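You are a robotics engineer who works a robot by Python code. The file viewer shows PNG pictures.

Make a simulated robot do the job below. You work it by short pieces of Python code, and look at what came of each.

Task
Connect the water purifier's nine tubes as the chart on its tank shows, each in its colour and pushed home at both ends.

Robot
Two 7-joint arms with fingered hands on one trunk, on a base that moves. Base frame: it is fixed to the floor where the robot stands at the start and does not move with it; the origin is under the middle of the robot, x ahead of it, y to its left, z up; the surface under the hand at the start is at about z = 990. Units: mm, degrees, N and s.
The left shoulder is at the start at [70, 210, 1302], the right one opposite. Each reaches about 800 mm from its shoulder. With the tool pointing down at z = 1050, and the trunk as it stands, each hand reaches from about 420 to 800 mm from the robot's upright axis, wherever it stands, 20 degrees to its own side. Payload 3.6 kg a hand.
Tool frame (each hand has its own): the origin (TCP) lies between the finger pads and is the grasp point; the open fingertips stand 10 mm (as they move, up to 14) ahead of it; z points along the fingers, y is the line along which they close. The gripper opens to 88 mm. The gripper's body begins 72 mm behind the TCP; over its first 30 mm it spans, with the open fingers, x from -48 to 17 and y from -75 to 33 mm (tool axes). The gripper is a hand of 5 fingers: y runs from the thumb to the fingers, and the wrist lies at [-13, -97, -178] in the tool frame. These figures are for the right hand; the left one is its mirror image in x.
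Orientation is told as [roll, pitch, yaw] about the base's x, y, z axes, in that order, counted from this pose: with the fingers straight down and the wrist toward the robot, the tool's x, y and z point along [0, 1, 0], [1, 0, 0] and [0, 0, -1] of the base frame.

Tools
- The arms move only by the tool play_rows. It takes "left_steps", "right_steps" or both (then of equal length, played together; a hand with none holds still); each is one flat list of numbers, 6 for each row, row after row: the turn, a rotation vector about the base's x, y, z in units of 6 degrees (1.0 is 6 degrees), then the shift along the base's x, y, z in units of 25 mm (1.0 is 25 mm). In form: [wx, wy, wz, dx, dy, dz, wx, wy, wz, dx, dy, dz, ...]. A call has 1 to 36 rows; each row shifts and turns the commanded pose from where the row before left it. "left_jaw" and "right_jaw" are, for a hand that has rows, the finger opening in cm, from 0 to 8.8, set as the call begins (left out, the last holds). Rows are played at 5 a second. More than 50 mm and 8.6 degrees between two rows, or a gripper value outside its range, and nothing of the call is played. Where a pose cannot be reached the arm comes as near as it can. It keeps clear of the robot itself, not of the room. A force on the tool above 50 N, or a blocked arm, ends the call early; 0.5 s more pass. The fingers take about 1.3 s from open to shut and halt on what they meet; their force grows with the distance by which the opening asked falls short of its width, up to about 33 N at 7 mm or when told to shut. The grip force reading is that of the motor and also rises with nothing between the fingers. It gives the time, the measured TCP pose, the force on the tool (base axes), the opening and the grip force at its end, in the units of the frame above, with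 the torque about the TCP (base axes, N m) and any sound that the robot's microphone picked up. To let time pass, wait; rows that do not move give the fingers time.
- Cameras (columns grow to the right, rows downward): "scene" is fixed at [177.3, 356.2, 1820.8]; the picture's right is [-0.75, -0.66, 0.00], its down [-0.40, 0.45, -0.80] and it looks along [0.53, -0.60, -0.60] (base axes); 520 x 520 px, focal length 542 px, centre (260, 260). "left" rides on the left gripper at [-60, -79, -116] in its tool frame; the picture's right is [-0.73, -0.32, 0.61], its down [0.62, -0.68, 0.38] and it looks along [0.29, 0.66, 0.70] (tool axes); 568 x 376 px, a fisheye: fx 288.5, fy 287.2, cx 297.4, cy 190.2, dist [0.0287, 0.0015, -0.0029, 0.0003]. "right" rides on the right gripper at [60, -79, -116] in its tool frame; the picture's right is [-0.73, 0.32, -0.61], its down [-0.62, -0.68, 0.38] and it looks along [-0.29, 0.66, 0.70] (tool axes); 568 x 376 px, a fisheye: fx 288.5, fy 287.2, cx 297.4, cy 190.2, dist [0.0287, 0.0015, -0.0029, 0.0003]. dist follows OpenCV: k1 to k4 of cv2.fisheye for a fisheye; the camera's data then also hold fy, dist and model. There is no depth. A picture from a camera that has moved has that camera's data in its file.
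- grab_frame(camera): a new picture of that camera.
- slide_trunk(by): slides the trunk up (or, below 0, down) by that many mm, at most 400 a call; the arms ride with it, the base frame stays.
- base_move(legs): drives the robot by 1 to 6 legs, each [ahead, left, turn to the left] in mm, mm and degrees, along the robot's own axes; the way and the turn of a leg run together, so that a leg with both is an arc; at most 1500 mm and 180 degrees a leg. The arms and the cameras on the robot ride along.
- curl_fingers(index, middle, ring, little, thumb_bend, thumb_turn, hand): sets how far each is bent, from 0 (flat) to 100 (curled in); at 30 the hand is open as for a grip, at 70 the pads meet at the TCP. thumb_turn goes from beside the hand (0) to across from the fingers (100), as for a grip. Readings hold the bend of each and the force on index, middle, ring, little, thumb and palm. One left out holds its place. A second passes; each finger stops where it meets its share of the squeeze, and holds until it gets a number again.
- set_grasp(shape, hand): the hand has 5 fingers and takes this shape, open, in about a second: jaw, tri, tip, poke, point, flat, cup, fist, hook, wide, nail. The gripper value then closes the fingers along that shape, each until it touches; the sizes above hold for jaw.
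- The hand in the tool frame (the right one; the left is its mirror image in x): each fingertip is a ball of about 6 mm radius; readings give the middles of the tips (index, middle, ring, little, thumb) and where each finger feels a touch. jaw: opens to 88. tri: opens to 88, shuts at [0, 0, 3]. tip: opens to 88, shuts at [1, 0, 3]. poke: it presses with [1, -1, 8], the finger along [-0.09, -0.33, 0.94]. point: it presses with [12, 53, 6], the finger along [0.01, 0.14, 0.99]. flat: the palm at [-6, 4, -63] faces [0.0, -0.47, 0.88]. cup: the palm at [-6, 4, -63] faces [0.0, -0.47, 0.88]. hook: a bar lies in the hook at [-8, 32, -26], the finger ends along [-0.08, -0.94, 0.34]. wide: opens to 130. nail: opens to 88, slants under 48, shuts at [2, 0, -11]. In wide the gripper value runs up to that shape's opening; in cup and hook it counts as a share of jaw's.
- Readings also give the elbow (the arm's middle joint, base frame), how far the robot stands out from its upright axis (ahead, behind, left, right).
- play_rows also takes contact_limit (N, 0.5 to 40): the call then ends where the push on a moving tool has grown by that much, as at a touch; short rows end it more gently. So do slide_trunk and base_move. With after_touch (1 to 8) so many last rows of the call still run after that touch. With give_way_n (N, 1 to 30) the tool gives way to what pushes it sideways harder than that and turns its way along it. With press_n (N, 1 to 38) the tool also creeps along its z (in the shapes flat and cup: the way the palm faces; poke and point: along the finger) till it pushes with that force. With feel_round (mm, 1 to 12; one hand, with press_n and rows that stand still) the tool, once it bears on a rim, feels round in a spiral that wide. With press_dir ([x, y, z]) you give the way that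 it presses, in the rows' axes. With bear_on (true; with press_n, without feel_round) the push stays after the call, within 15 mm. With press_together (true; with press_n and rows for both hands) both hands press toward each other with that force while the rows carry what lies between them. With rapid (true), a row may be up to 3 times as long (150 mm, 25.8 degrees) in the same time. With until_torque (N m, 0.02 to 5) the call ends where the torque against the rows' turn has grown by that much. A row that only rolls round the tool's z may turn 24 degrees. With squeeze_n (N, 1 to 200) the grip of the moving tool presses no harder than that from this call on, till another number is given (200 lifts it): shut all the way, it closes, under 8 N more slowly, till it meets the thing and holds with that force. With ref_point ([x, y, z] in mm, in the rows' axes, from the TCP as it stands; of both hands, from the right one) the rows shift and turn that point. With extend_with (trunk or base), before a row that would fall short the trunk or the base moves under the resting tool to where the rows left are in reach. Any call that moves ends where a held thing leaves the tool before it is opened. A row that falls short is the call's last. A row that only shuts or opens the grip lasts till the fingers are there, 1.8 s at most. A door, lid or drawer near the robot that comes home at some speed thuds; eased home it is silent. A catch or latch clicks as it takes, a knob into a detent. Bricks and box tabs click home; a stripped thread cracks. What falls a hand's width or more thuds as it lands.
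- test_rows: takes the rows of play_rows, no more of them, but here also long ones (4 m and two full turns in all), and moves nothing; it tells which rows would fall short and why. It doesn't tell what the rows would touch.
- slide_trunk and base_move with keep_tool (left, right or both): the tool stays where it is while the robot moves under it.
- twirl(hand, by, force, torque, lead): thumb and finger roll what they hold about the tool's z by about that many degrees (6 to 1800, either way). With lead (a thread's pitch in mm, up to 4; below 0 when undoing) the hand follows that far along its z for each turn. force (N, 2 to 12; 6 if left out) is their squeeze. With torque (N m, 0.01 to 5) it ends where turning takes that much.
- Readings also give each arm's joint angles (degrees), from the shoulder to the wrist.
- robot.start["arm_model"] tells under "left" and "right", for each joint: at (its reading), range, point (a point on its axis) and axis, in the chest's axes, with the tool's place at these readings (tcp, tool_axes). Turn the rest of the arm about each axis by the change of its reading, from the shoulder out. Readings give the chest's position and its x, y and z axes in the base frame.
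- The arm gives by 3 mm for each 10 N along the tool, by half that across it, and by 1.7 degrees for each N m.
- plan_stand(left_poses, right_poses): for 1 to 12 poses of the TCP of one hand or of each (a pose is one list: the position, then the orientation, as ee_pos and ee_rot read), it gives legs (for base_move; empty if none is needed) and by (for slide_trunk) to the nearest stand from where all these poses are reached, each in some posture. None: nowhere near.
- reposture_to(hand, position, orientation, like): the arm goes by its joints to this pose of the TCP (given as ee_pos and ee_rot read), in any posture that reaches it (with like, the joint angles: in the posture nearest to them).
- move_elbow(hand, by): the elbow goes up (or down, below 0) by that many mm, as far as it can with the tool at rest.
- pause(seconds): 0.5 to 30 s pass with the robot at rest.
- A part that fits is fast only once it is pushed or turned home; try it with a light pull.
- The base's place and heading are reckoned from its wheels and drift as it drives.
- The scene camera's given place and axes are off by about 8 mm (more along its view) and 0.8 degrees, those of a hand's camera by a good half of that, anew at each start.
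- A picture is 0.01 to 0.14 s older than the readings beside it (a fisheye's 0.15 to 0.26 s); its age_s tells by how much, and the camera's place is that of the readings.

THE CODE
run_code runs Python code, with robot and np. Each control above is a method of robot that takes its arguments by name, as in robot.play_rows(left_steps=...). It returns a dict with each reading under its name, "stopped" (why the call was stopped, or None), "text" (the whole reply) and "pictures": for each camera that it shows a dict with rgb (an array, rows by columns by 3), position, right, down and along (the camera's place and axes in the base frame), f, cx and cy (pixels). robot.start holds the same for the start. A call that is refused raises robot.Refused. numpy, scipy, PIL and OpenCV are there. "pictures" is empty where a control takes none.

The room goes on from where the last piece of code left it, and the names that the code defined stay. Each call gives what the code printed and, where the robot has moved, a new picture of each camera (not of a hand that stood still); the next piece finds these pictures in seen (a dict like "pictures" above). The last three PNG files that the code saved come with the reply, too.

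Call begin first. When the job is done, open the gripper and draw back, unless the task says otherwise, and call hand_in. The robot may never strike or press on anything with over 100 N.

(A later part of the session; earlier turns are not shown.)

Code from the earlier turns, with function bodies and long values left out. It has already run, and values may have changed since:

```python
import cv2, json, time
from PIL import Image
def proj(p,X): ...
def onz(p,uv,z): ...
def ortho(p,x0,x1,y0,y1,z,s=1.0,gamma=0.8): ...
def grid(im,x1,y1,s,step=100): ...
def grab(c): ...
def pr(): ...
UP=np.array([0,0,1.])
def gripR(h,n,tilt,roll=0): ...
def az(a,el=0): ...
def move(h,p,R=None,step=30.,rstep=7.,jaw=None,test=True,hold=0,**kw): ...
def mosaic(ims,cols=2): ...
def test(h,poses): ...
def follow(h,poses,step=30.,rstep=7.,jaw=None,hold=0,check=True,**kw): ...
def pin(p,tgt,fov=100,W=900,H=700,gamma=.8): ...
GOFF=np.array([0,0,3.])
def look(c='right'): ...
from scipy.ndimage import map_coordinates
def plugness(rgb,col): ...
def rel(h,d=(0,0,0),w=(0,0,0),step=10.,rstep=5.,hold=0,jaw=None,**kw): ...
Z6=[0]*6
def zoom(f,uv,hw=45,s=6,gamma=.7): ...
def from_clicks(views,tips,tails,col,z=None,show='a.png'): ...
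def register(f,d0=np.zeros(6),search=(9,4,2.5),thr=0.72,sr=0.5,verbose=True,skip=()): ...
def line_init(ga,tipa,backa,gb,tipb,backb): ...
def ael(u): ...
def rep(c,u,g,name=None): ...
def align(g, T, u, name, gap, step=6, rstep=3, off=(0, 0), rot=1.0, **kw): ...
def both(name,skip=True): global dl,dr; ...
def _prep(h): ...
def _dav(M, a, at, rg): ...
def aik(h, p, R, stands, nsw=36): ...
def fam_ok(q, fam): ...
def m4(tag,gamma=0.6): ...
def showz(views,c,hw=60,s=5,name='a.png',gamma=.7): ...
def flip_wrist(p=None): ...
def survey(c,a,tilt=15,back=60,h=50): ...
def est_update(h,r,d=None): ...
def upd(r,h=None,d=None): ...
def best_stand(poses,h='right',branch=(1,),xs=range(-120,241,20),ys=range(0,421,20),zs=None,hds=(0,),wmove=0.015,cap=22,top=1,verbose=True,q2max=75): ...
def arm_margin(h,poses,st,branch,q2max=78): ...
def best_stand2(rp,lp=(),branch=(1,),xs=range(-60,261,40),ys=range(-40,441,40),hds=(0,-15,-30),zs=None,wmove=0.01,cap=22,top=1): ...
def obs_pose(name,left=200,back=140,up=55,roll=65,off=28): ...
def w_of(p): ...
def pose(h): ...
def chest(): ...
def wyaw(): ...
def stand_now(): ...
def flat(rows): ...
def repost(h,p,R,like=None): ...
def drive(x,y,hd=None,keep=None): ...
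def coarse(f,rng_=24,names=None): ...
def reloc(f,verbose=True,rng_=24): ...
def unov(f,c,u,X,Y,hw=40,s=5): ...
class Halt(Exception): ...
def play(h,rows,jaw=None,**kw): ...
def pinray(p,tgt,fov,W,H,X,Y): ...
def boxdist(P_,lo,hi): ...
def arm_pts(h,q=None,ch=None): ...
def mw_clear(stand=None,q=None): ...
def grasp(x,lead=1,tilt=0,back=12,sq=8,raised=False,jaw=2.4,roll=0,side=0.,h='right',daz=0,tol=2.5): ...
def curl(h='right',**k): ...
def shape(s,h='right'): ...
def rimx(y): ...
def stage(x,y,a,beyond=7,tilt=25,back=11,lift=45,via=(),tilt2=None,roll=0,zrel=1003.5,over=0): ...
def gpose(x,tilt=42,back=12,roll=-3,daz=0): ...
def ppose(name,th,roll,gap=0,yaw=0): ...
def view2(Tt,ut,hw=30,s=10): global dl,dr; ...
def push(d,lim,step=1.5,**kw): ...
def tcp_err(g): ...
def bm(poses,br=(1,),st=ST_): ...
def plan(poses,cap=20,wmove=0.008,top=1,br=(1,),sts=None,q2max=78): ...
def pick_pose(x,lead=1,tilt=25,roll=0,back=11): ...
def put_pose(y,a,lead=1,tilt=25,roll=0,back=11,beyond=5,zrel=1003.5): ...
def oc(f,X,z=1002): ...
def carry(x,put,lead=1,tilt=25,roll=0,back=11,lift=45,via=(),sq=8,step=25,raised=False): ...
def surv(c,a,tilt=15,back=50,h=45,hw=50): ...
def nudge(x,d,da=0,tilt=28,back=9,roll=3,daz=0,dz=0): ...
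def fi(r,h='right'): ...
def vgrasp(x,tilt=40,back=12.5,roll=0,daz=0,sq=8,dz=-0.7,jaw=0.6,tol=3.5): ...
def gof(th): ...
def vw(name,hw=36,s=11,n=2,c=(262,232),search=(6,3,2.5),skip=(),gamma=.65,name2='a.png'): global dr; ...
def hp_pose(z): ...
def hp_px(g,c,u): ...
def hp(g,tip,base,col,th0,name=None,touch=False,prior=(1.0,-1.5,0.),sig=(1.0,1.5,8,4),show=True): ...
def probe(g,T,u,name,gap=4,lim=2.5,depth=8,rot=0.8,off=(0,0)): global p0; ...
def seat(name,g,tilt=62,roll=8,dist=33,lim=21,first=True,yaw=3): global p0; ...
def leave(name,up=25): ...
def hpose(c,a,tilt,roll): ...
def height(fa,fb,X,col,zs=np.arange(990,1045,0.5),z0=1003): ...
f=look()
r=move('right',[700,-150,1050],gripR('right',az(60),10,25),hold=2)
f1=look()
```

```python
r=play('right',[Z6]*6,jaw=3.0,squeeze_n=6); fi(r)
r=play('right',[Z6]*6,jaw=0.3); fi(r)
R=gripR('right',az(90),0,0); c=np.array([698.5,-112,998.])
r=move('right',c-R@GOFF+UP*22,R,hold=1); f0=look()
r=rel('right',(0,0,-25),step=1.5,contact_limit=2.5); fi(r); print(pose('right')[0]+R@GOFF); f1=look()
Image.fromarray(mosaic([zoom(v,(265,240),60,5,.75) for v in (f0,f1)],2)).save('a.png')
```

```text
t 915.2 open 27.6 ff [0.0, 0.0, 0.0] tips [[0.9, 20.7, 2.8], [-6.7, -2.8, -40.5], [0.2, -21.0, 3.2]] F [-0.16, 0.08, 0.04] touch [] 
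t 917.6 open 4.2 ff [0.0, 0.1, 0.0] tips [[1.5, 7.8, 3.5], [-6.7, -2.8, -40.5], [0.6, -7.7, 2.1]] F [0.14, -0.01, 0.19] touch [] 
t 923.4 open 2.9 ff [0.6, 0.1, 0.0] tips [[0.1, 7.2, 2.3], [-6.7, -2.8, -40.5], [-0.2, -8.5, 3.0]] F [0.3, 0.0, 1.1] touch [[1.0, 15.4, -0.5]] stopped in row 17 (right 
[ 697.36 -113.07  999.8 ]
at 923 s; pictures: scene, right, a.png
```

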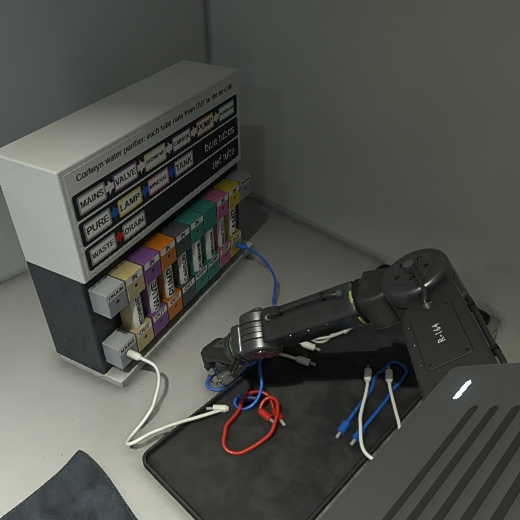

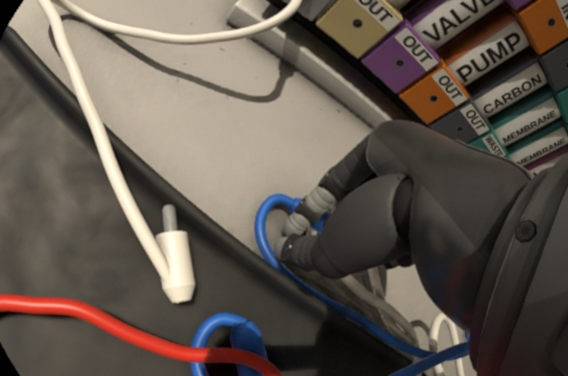

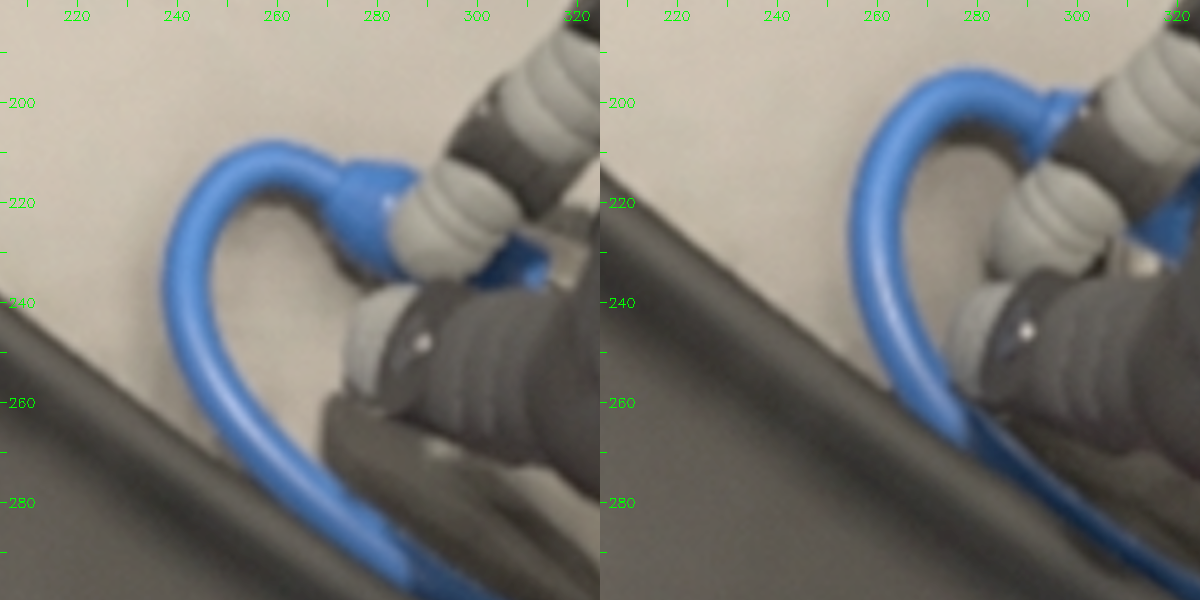

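```python
r=rel('right',(-7,-1,-0.5),step=1,contact_limit=2.5); fi(r); print(pose('right')[0]+R@GOFF); fs=[look()]
for b in (55,42,30):
    r=curl(index=b); fi(r); fs.append(look())
Image.fromarray(mosaic([zoom(v,(275,210),90,3,.75) for v in fs],2)).save('a.png')
```

```text
t 926.3 open 2.0 ff [0.2, 0.0, 2.3] tips [[1.3, 7.0, 3.4], [-7.3, -3.4, -38.5], [-0.6, -8.0, 1.7]] F [2.8, 0.2, -0.1] touch [[1.1, -18.2, -5.0]] stopped in row 8 (right h
[ 692.94 -112.3  1000.  ]
t 927.7 open 2.1 ff [0.9, 0.0, 2.3] tips [[4.6, 9.1, 3.9], [-7.3, -3.4, -38.5], [-0.6, -8.0, 1.7]] F [2.85, 0.54, 1.05] touch [[3.5, 18.0, 0.5], [1.4, -17.7, -4.7]] 
t 929.2 open 4.8 ff [1.6, 0.0, 0.1] tips [[3.0, 12.9, 2.0], [-7.3, -3.4, -38.5], [1.3, -5.9, 1.1]] F [0.73, -0.12, 1.43] touch [[2.8, 22.5, 1.0]] 
t 930.6 open 14.8 ff [0.5, 0.0, 0.5] tips [[1.0, 24.2, 4.0], [-7.3, -3.4, -38.5], [1.3, -5.9, 1.1]] F [0.23, -0.25, 0.8] touch [[3.6, 30.9, 5.1], [0.9, -17.7, -4.4]]
at 931 s; pictures: scene, right, a.png
```

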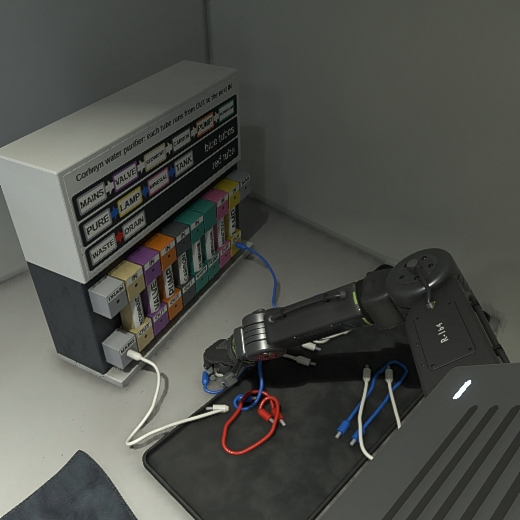

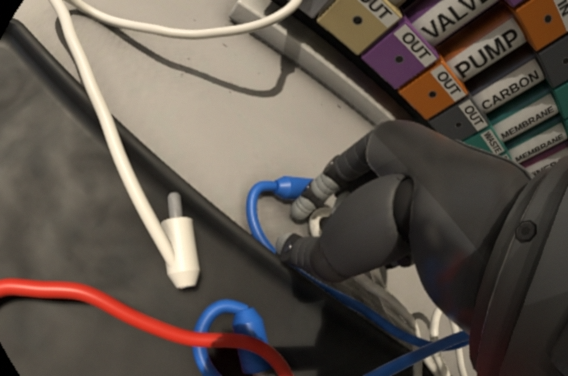

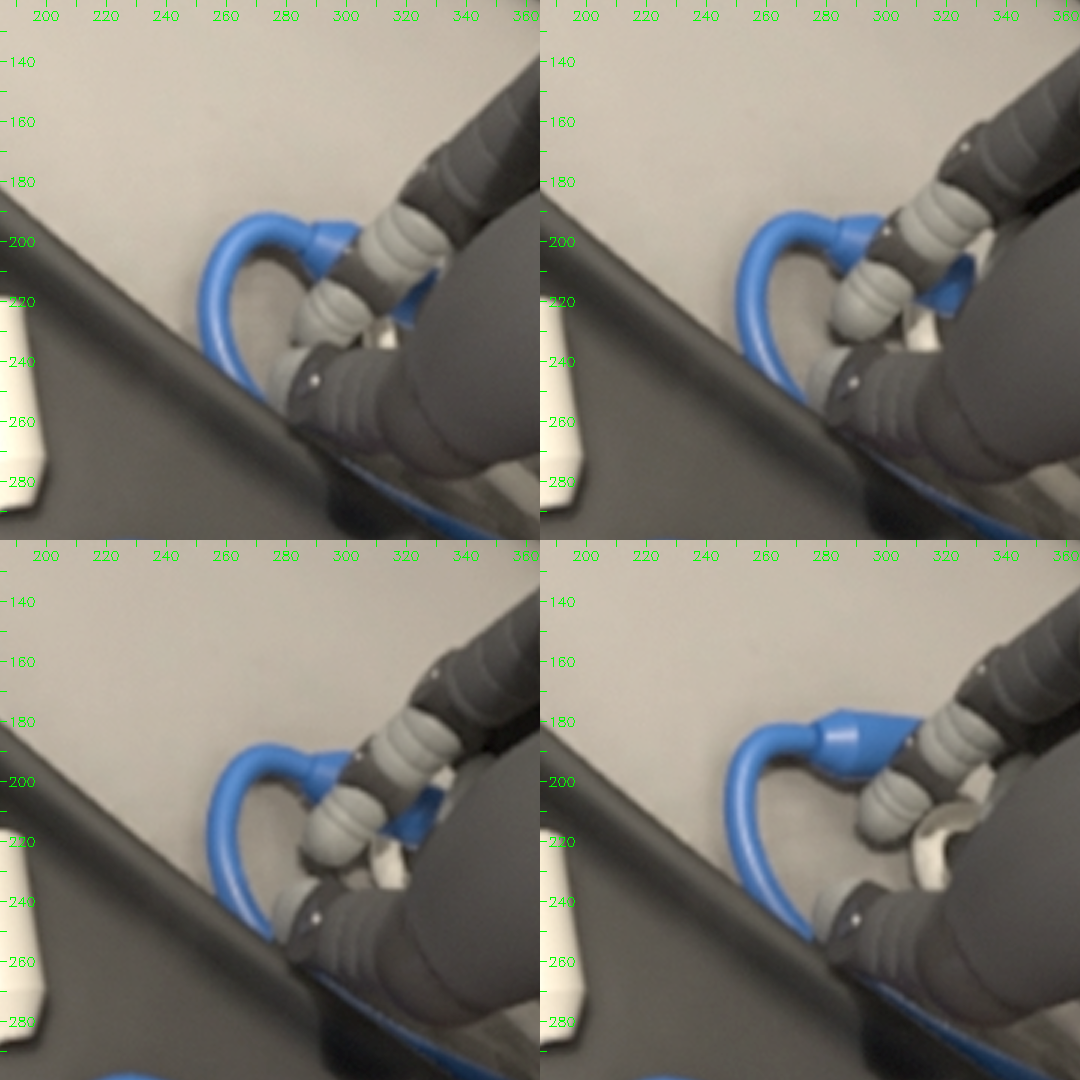

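```python
fs=[]
r=play('right',[Z6],squeeze_n=15)
for b in (40,28,28):
    r=curl(index=b); fi(r); fs.append(look())
Image.fromarray(mosaic([zoom(v,(275,200),90,3,.75) for v in fs],3)).save('a.png')
```

```text
t 935.0 open 30.8 ff [0.0, 0.0, 1.7] tips [[4.7, 39.6, 2.9], [-7.3, -3.4, -38.5], [0.0, -6.4, 0.8]] F [1.37, 0.06, 1.67] touch [[0.7, -17.5, -5.4]] 
t 936.3 open 40.2 ff [0.0, 0.1, 1.9] tips [[5.0, 48.3, 2.7], [-7.3, -3.4, -38.5], [0.0, -6.4, 0.8]] F [1.1, -0.22, 1.31] touch [[1.4, -18.2, -5.3]] 
t 937.3 open 42.9 ff [0.1, 0.0, 2.1] tips [[4.9, 51.4, 1.1], [-7.3, -3.4, -38.5], [0.0, -6.4, 0.8]] F [1.5, -0.17, 1.43] touch [[1.1, -18.5, -5.0]]
at 937 s; pictures: scene, right, a.png
```

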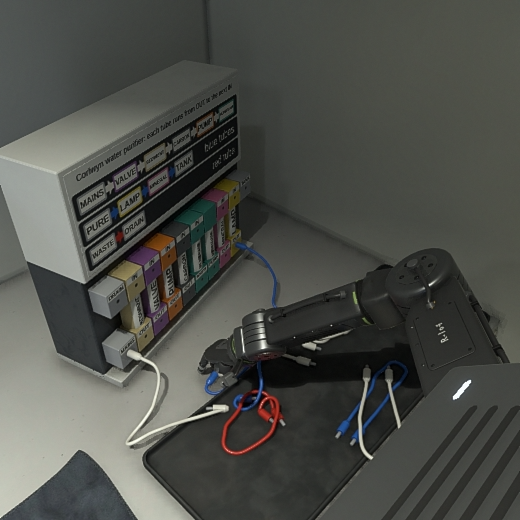

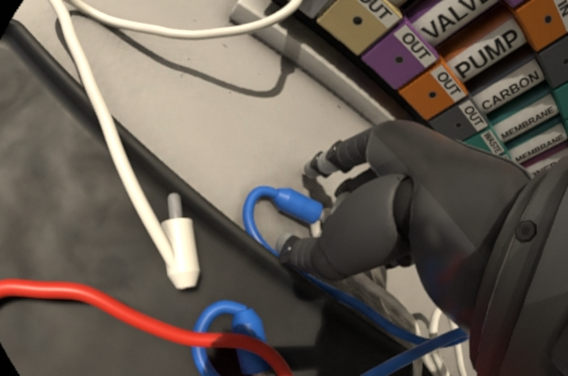

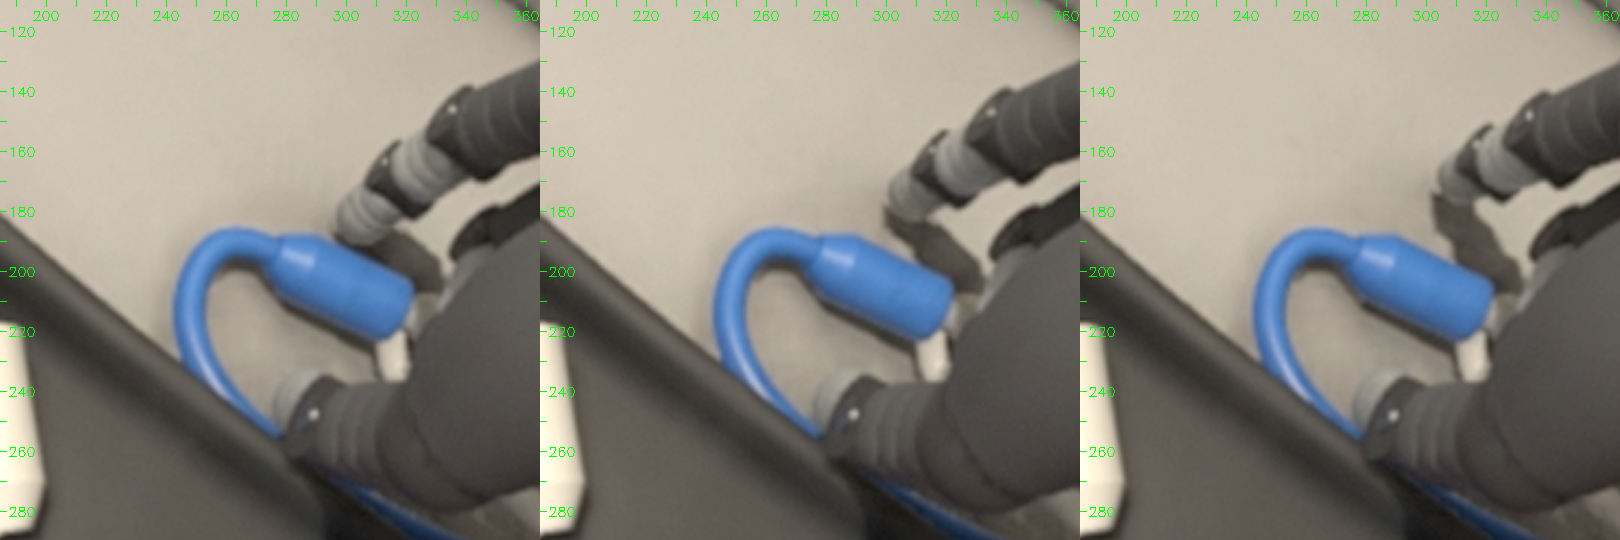

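```python
r=rel('right',(4,0,40),step=8); r=play('right',[Z6],squeeze_n=200); shape('tri'); r=play('right',[Z6]*3,jaw=2.4)
r=move('right',[620,-230,1110],gripR('right',az(70),10,10),hold=0)
def lpose(c,a,tilt,roll): R=gripR('left',az(a),tilt,roll); return np.array(c,float)-R@GOFF,R
rp=[hpose((660,-200,1035),110,5,0),hpose((700,-330,1060),90,5,0),hpose((740,-100,1150),60,10,0)]
lp=[lpose((612,-45,1003),-70,15,0)]
st=best_stand2(rp,lp,xs=range(0,201,40),ys=range(-120,161,40),hds=(15,0,-15),top=4)
```

```text
stand [  80.  120.  -15. 1390.] margin R 25 L 17 (now -50 ) [[73, 33, -94, 62, 95, -36, -10], [69, 25, -69, 30, 86, -45, -18], [90, 13, -104, 61, 63, -56, 80], [88, 0, -130, 80, -130, 64, -35]]
stand [  40.   40.    0. 1390.] margin R 25 L 20 (now -50 ) [[71, 47, -92, 75, 78, -34, 14], [76, 48, -95, 58, 87, -34, 14], [99, 19, -122, 65, 71, -53, 94], [80, -3, -121, 69, -136, 58, -55]]
stand [   0.   40.    0. 1390.] margin R 29 L 20 (now -50 ) [[76, 38, -100, 60, 95, -31, 1], [66, 35, -65, 35, 77, -44, -4], [93, 12, -115, 45, 75, -52, 79], [68, -3, -100, 56, 35, -59, 106]]
stand [  40.    0.    0. 1390.] margin R 25 L 23 (now -50 ) [[73, 43, -97, 77, 72, -33, 24], [79, 47, -101, 64, 80, -33, 27], [99, 13, -122, 62, 73, -54, 96], [81, 4, -121, 76, 41, -58, 127]]
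at 944 s; pictures: scene, right
```

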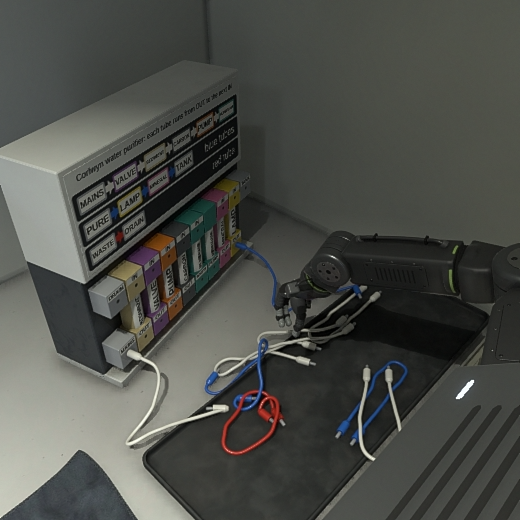

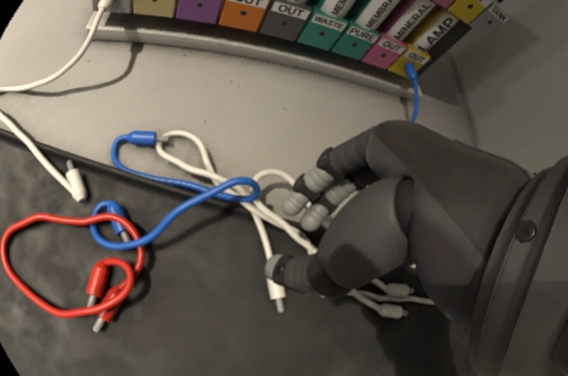

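```python
r=move('right',[630,-215,1090],gripR('right',az(100),0,0),hold=2); f1=look()
r=move('right',[700,-170,1090],gripR('right',az(110),0,30),hold=2); f2=look()
print(f1['position'].round(),f2['position'].round())
def trace(f,col,pts,z0):  # snap guesses to the middle of the tube
    g=cv2.GaussianBlur(plugness(f['rgb'],col),(0,0),2.0); out=[]
    for X in pts:
        uv=proj(f,X)[0]; yy,xx=np.mgrid[-7:7.1:.5,-7:7.1:.5]; v=map_coordinates(g,[uv[1]+yy,uv[0]+xx],order=1)-0.15*(xx**2+yy**2)
        j=v.argmax(); out.append(uv+[xx.ravel()[j],yy.ravel()[j]])
    return out
def height2(fa,fb,uv,col,z0,z1):
    zs=np.arange(z0,z1,0.5); P_=np.array([onz(fa,uv,z) for z in zs]); q=proj(fb,P_)
    g=cv2.GaussianBlur(plugness(fb['rgb'],col),(0,0),2.0); v=map_coordinates(g,[q[:,1],q[:,0]],order=1,mode='nearest'); j=v.argmax(); w=np.maximum(v-0.7*v[j],0)*(np.abs(zs-zs[j])<8)
    return onz(fa,uv,(w@zs)/w.sum()).round(1)
G=[(619,-146,1021),(628,-156,1027),(637,-166,1032),(648,-177,1037),(660,-198,1040)]
PP=[height2(f1,f2,uv,'b',X[2]-16,X[2]+16) for uv,X in zip(trace(f1,'b',G,0),G)]; print(np.array(PP))
ims=[]
for v in (f1,f2):
    im=v['rgb'].copy()
    for X in PP: cv2.circle(im,tuple(proj(v,X)[0].round().astype(int).tolist()),1,(255,255,0),-1)
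    ims.append(zoom({'rgb':im},proj(v,PP[1])[0],100,3,.75))
Image.fromarray(mosaic(ims,2)).save('a.png')
```

```text
[ 539. -172. 1205.] [ 666. -120. 1231.]
[[ 618.1 -147.7 1020.4]
 [ 627.1 -155.5 1029.3]
 [ 634.9 -161.2 1035.8]
 [ 647.2 -173.4 1044.2]
 [ 659.4 -198.5 1031.1]]
at 948 s; pictures: scene, right, a.png
```

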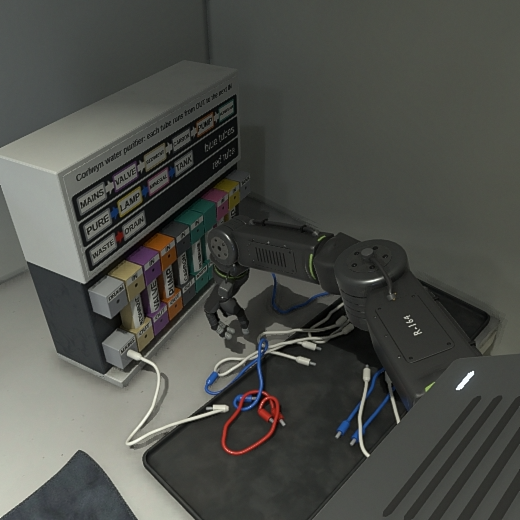

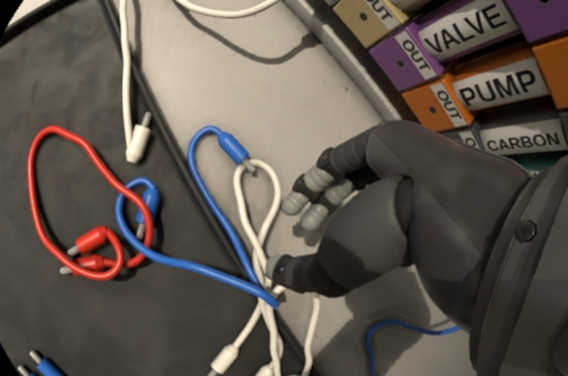

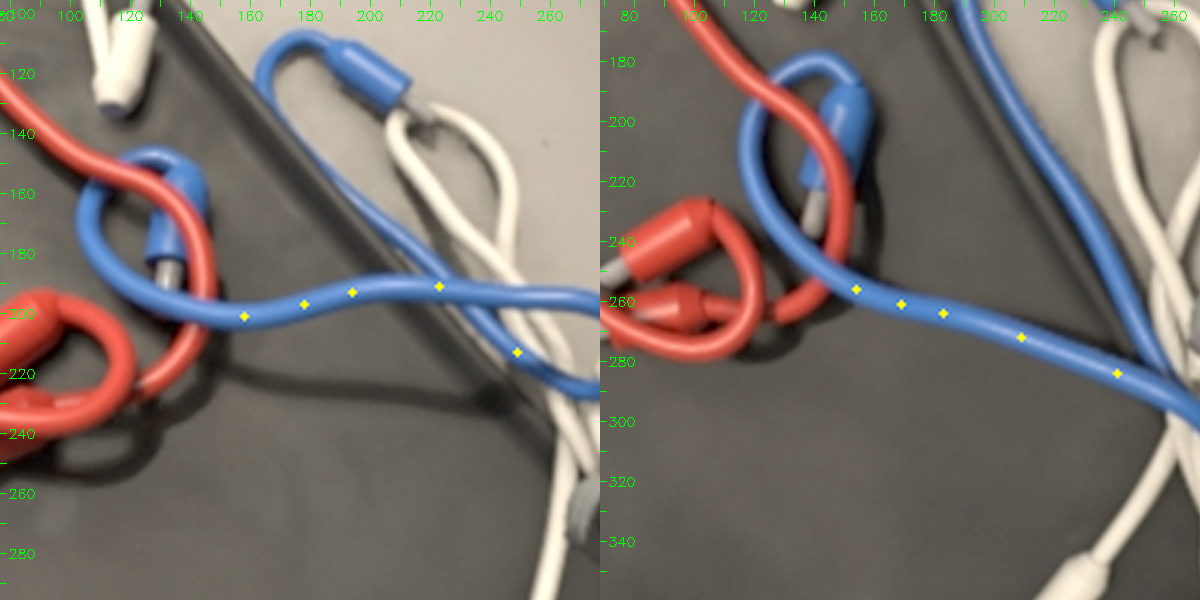

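```python
def clamp(c,u,tilt=29,roll=0,sq=7,jaw=0.1,up=30):
    R=gripR('right',u,tilt,roll); p=np.array(c,float)-R@GOFF
    if not test('right',[(p+UP*up,R),(p,R)]): raise RuntimeError('unreachable')
    r=follow('right',[(p+UP*up,R)],hold=1,jaw=2.4,check=False); r=move('right',p,R,step=4,contact_limit=2,test=False,hold=1); f0=look()
    r=play('right',[Z6]*8,jaw=jaw,squeeze_n=sq); fi(r); return f0
fs=[clamp((636,-162,1036.3),az(138,-29)),look()]
r=rel('right',(-10,20,-1),step=5,hold=1); fs.append(look())
r=rel('right',(-12,24,0),step=5,hold=1); fi(r); fs.append(look())
Image.fromarray(mosaic([zoom(v,(220,220),100,3,.75) for v in fs],2)).save('a.png')
```

```text
t 955.3 open 0.0 ff [0.0, 0.0, 0.0] tips [[6.5, -2.7, 2.4], [-8.3, 5.0, 4.6], [0.2, -6.5, 3.5]] F [-0.04, 0.08, 0.03] touch [] 
t 958.4 open 0.0 ff [0.0, 0.0, 0.0] tips [[6.5, -2.7, 2.4], [-8.3, 5.0, 4.6], [-1.2, -7.0, 3.6]] F [-0.6, -0.9, -0.4] touch []
at 958 s; pictures: scene, right, a.png
```

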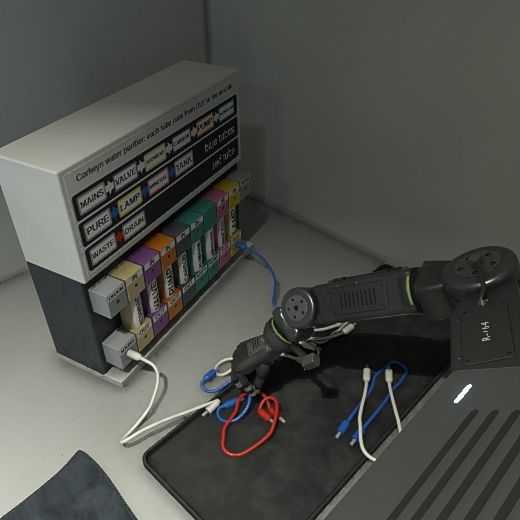

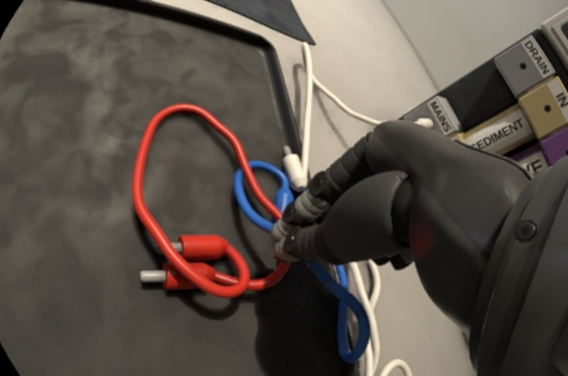

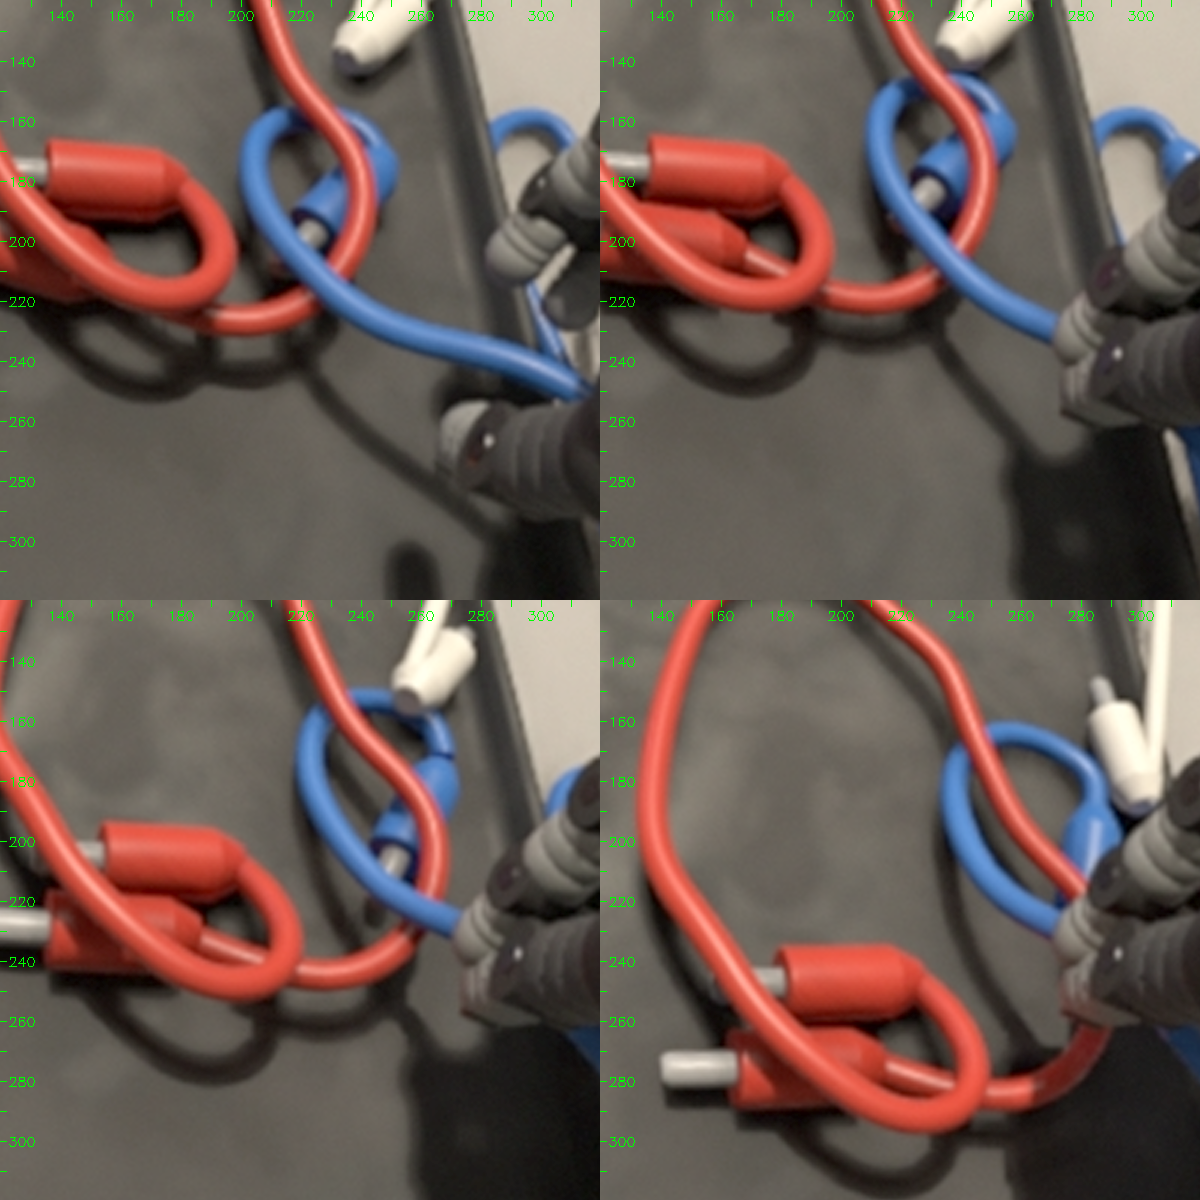

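```python
fs=[]
for d in ((-18,5,0),(-18,5,0),(-15,8,0)):
    r=rel('right',d,step=5,hold=1); fs.append(look())
fi(r); print(pose('right')[0]); s=grab('scene')
Image.fromarray(mosaic([zoom(v,(260,220),100,3,.75) for v in fs]+[zoom(s,(245,400),60,5,.75)],2)).save('a.png')
```

```text
t 962.4 open 0.0 ff [0.0, 0.1, 0.0] tips [[6.5, -2.7, 2.4], [-8.3, 5.0, 4.6], [-1.2, -7.0, 3.6]] F [0.6, -0.2, -0.2] touch [] 
[ 564.    -98.59 1038.89]
at 962 s; pictures: scene, right, a.png
```

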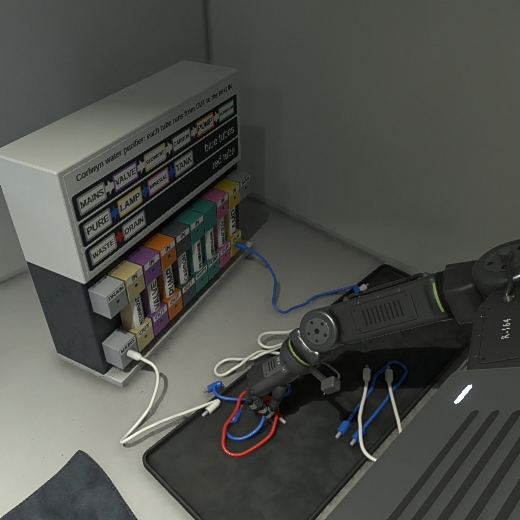

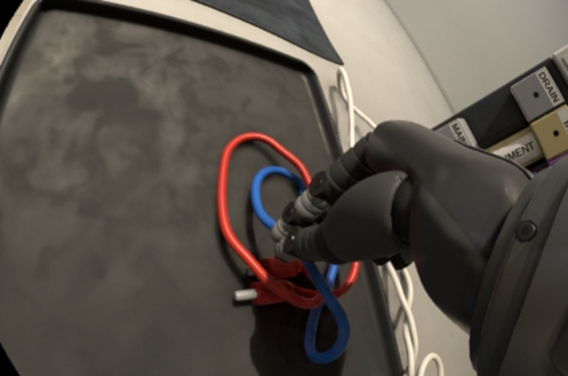

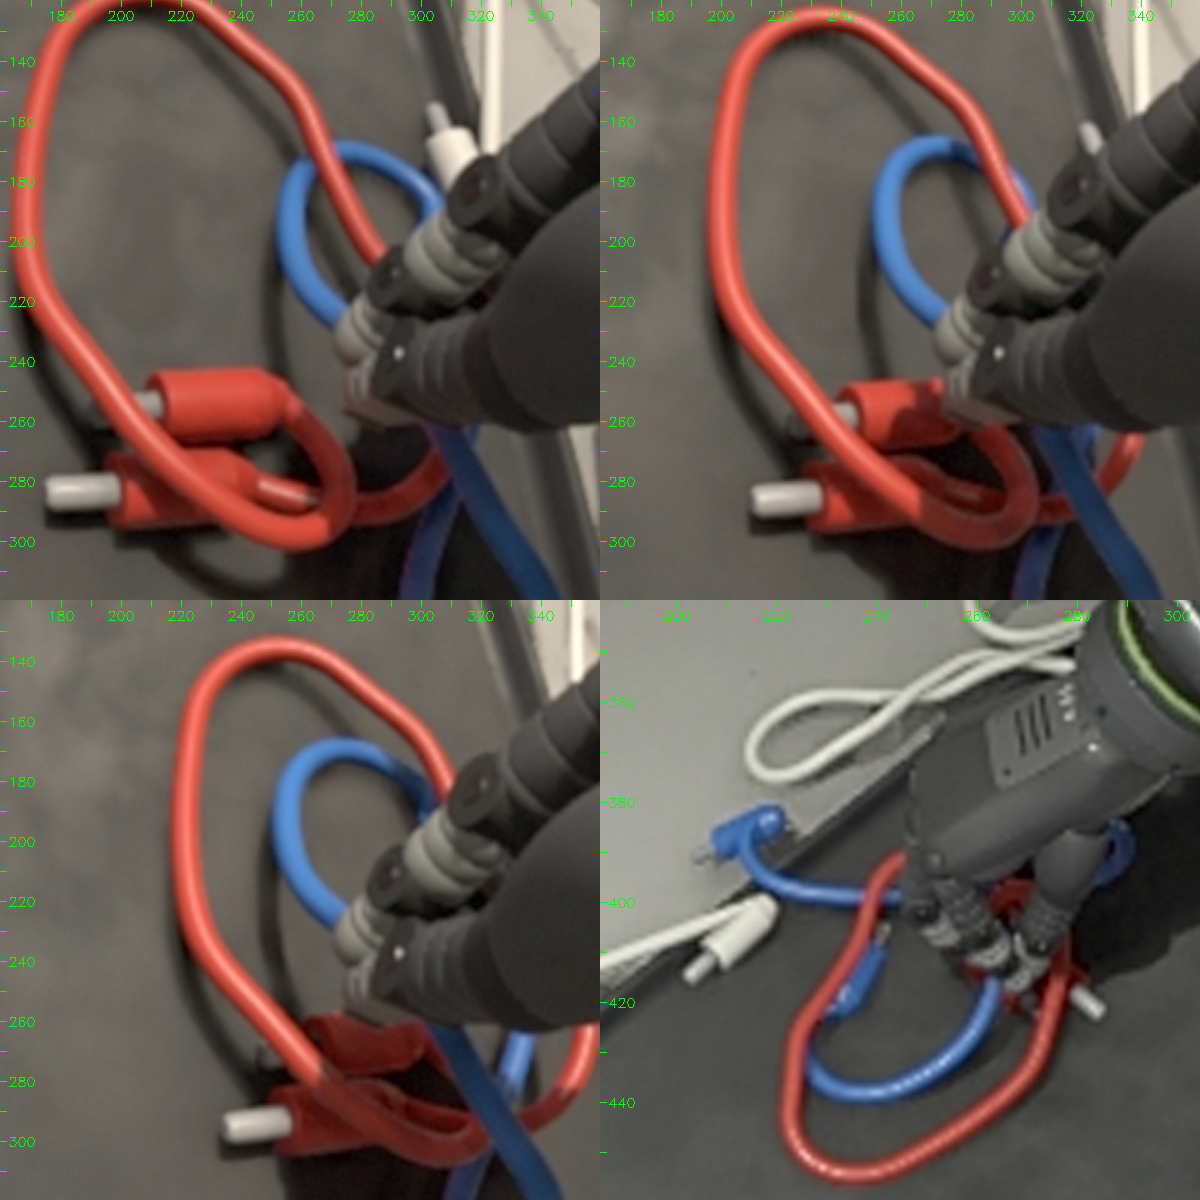

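```python
fs=[]; ss=[]
for d in ((-12,0,3),(0,0,40),(60,-15,10),(55,-25,0)):
    r=rel('right',d,step=6,hold=1); fs.append(look()); ss.append(grab('scene'))
fi(r); print(pose('right')[0])
Image.fromarray(mosaic([zoom(v,(260,220),100,2,.75) for v in fs]+[zoom(s,(245,395),66,3,.75) for s in ss],4)).save('a.png')
```

```text
t 970.4 open 0.0 ff [0.1, 0.0, 0.0] tips [[6.5, -2.7, 2.4], [-8.3, 5.0, 4.6], [-1.2, -7.0, 3.6]] F [-0.4, 1.0, 0.1] touch [] 
[ 666.83 -138.35 1091.75]
at 970 s; pictures: scene, right, a.png
```

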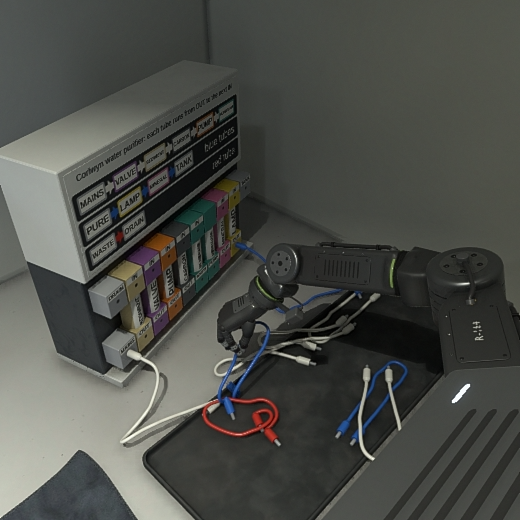

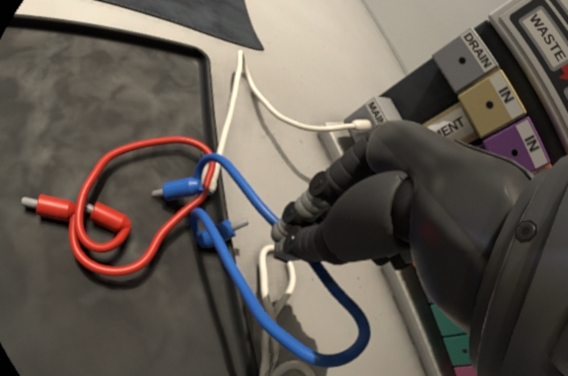

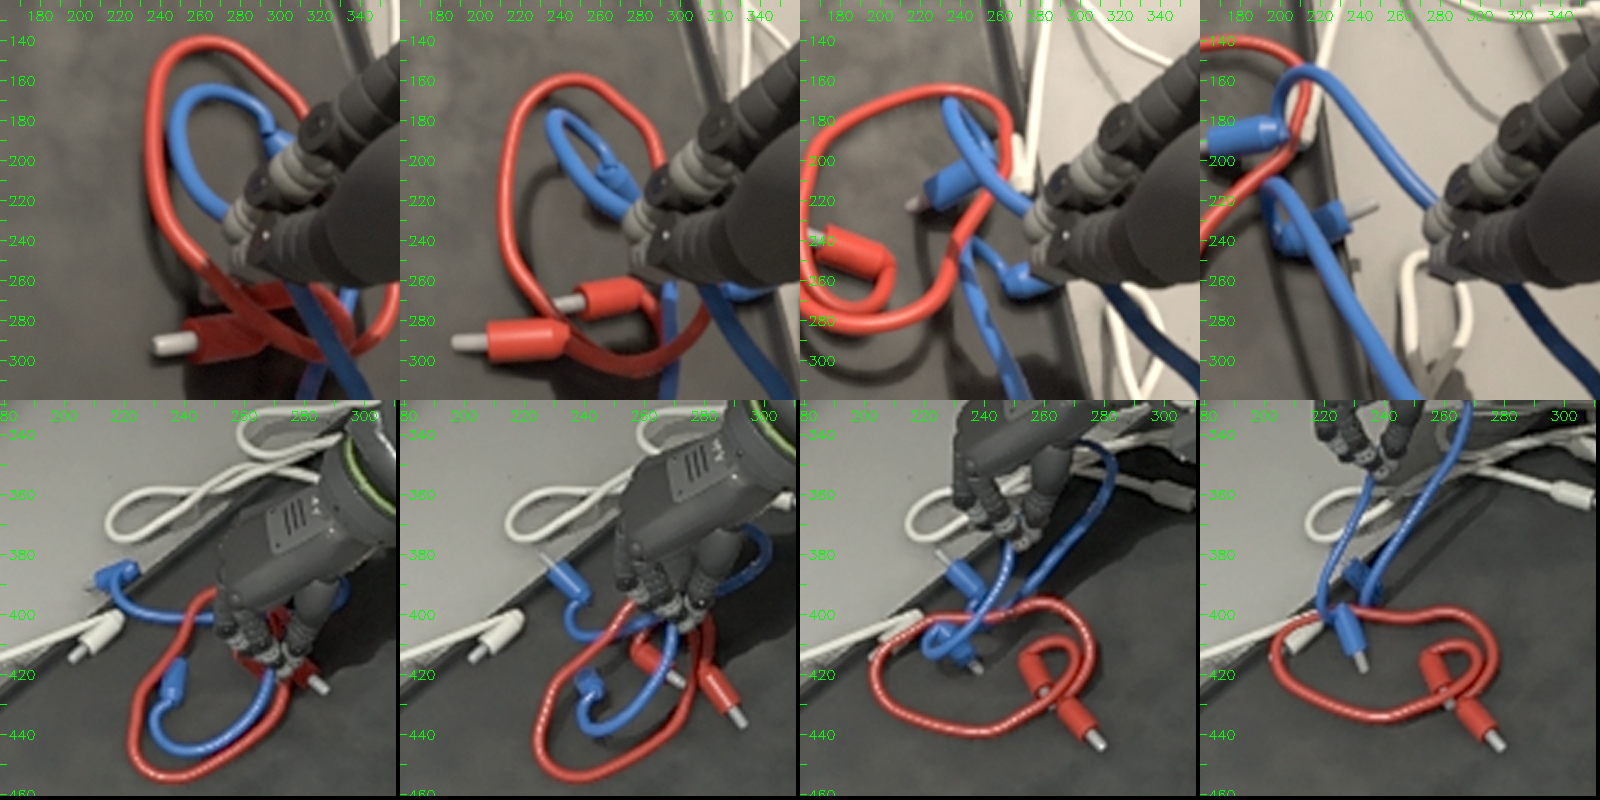

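```python
fs=[]; ss=[]
for d in ((-10,0,40),(-50,-55,0),(-45,-25,-60),(-15,-5,-40)):
    r=rel('right',d,step=8,hold=1); fs.append(look()); ss.append(grab('scene'))
fi(r); print(pose('right')[0])
Image.fromarray(mosaic([zoom(v,(260,220),100,2,.75) for v in fs]+[zoom(s,(255,390),66,3,.75) for s in ss],4)).save('a.png')
```

```text
t 980.0 open 0.0 ff [0.0, 0.0, 0.1] tips [[6.5, -2.7, 2.4], [-8.3, 5.0, 4.6], [-1.2, -7.0, 3.6]] F [-0.5, -0.7, -0.9] touch [] 
[ 545.48 -224.85 1031.94]
at 980 s; pictures: scene, right, a.png
```

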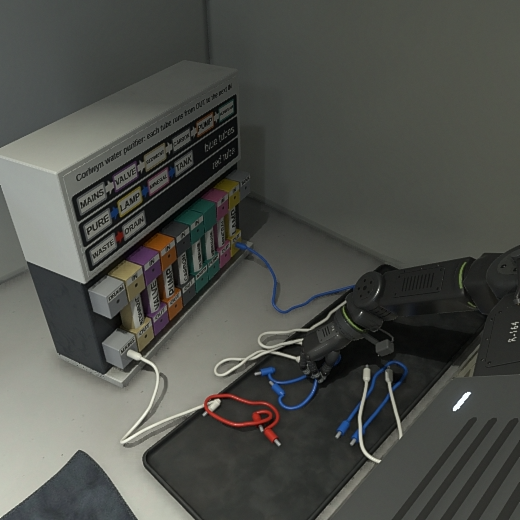

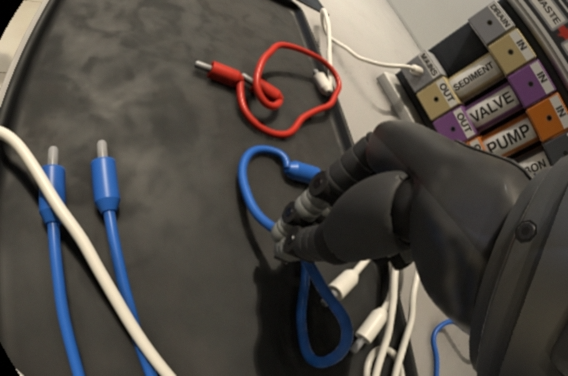

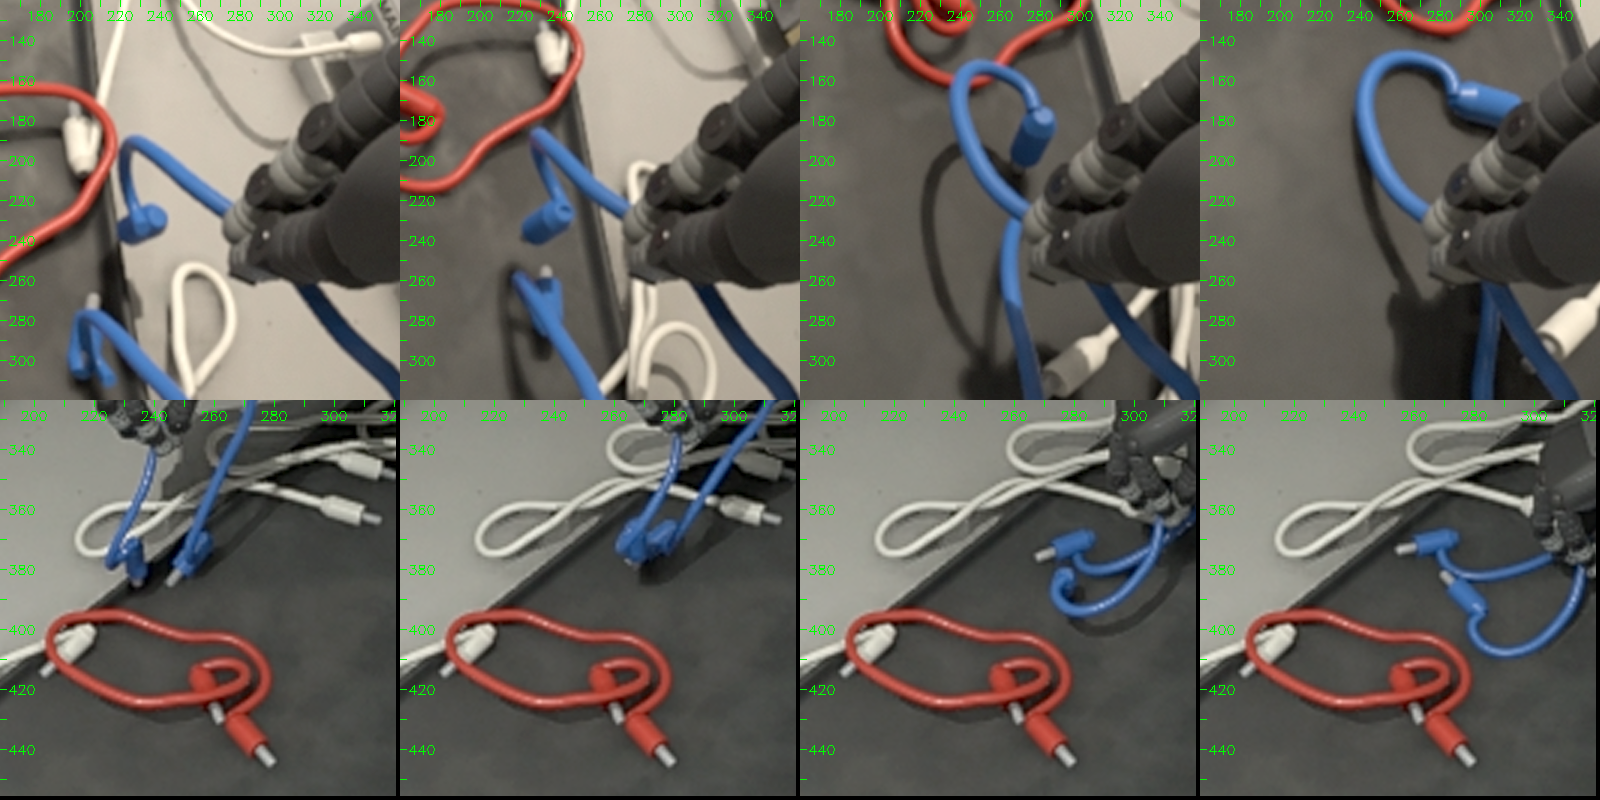

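```python
r=play('right',[Z6]*5,jaw=2.8,squeeze_n=20); fi(r)
r=rel('right',(0,0,50),step=10)
r=move('right',[560,-230,1100],gripR('right',az(70),5,8),hold=2); f1=look()
r=move('right',[550,-170,1075],gripR('right',az(25),12,8),hold=2); f=look()
Image.fromarray(grid(ortho(f1,480,760,-340,-20,1002,3,0.7),760,-20,3,20)).save('a.png')
Image.fromarray(grid(ortho(f,540,720,-260,-80,1002,5,0.7),720,-80,5,10)).save('b.png')
```

```text
t 981.8 open 28.9 ff [0.1, 0.1, 0.0] tips [[6.6, 19.9, 3.1], [-6.4, 19.6, 2.3], [-0.2, -21.2, 2.1]] F [-0.24, -0.04, 0.01] touch []
at 988 s; pictures: scene, right, a.png, b.png
```

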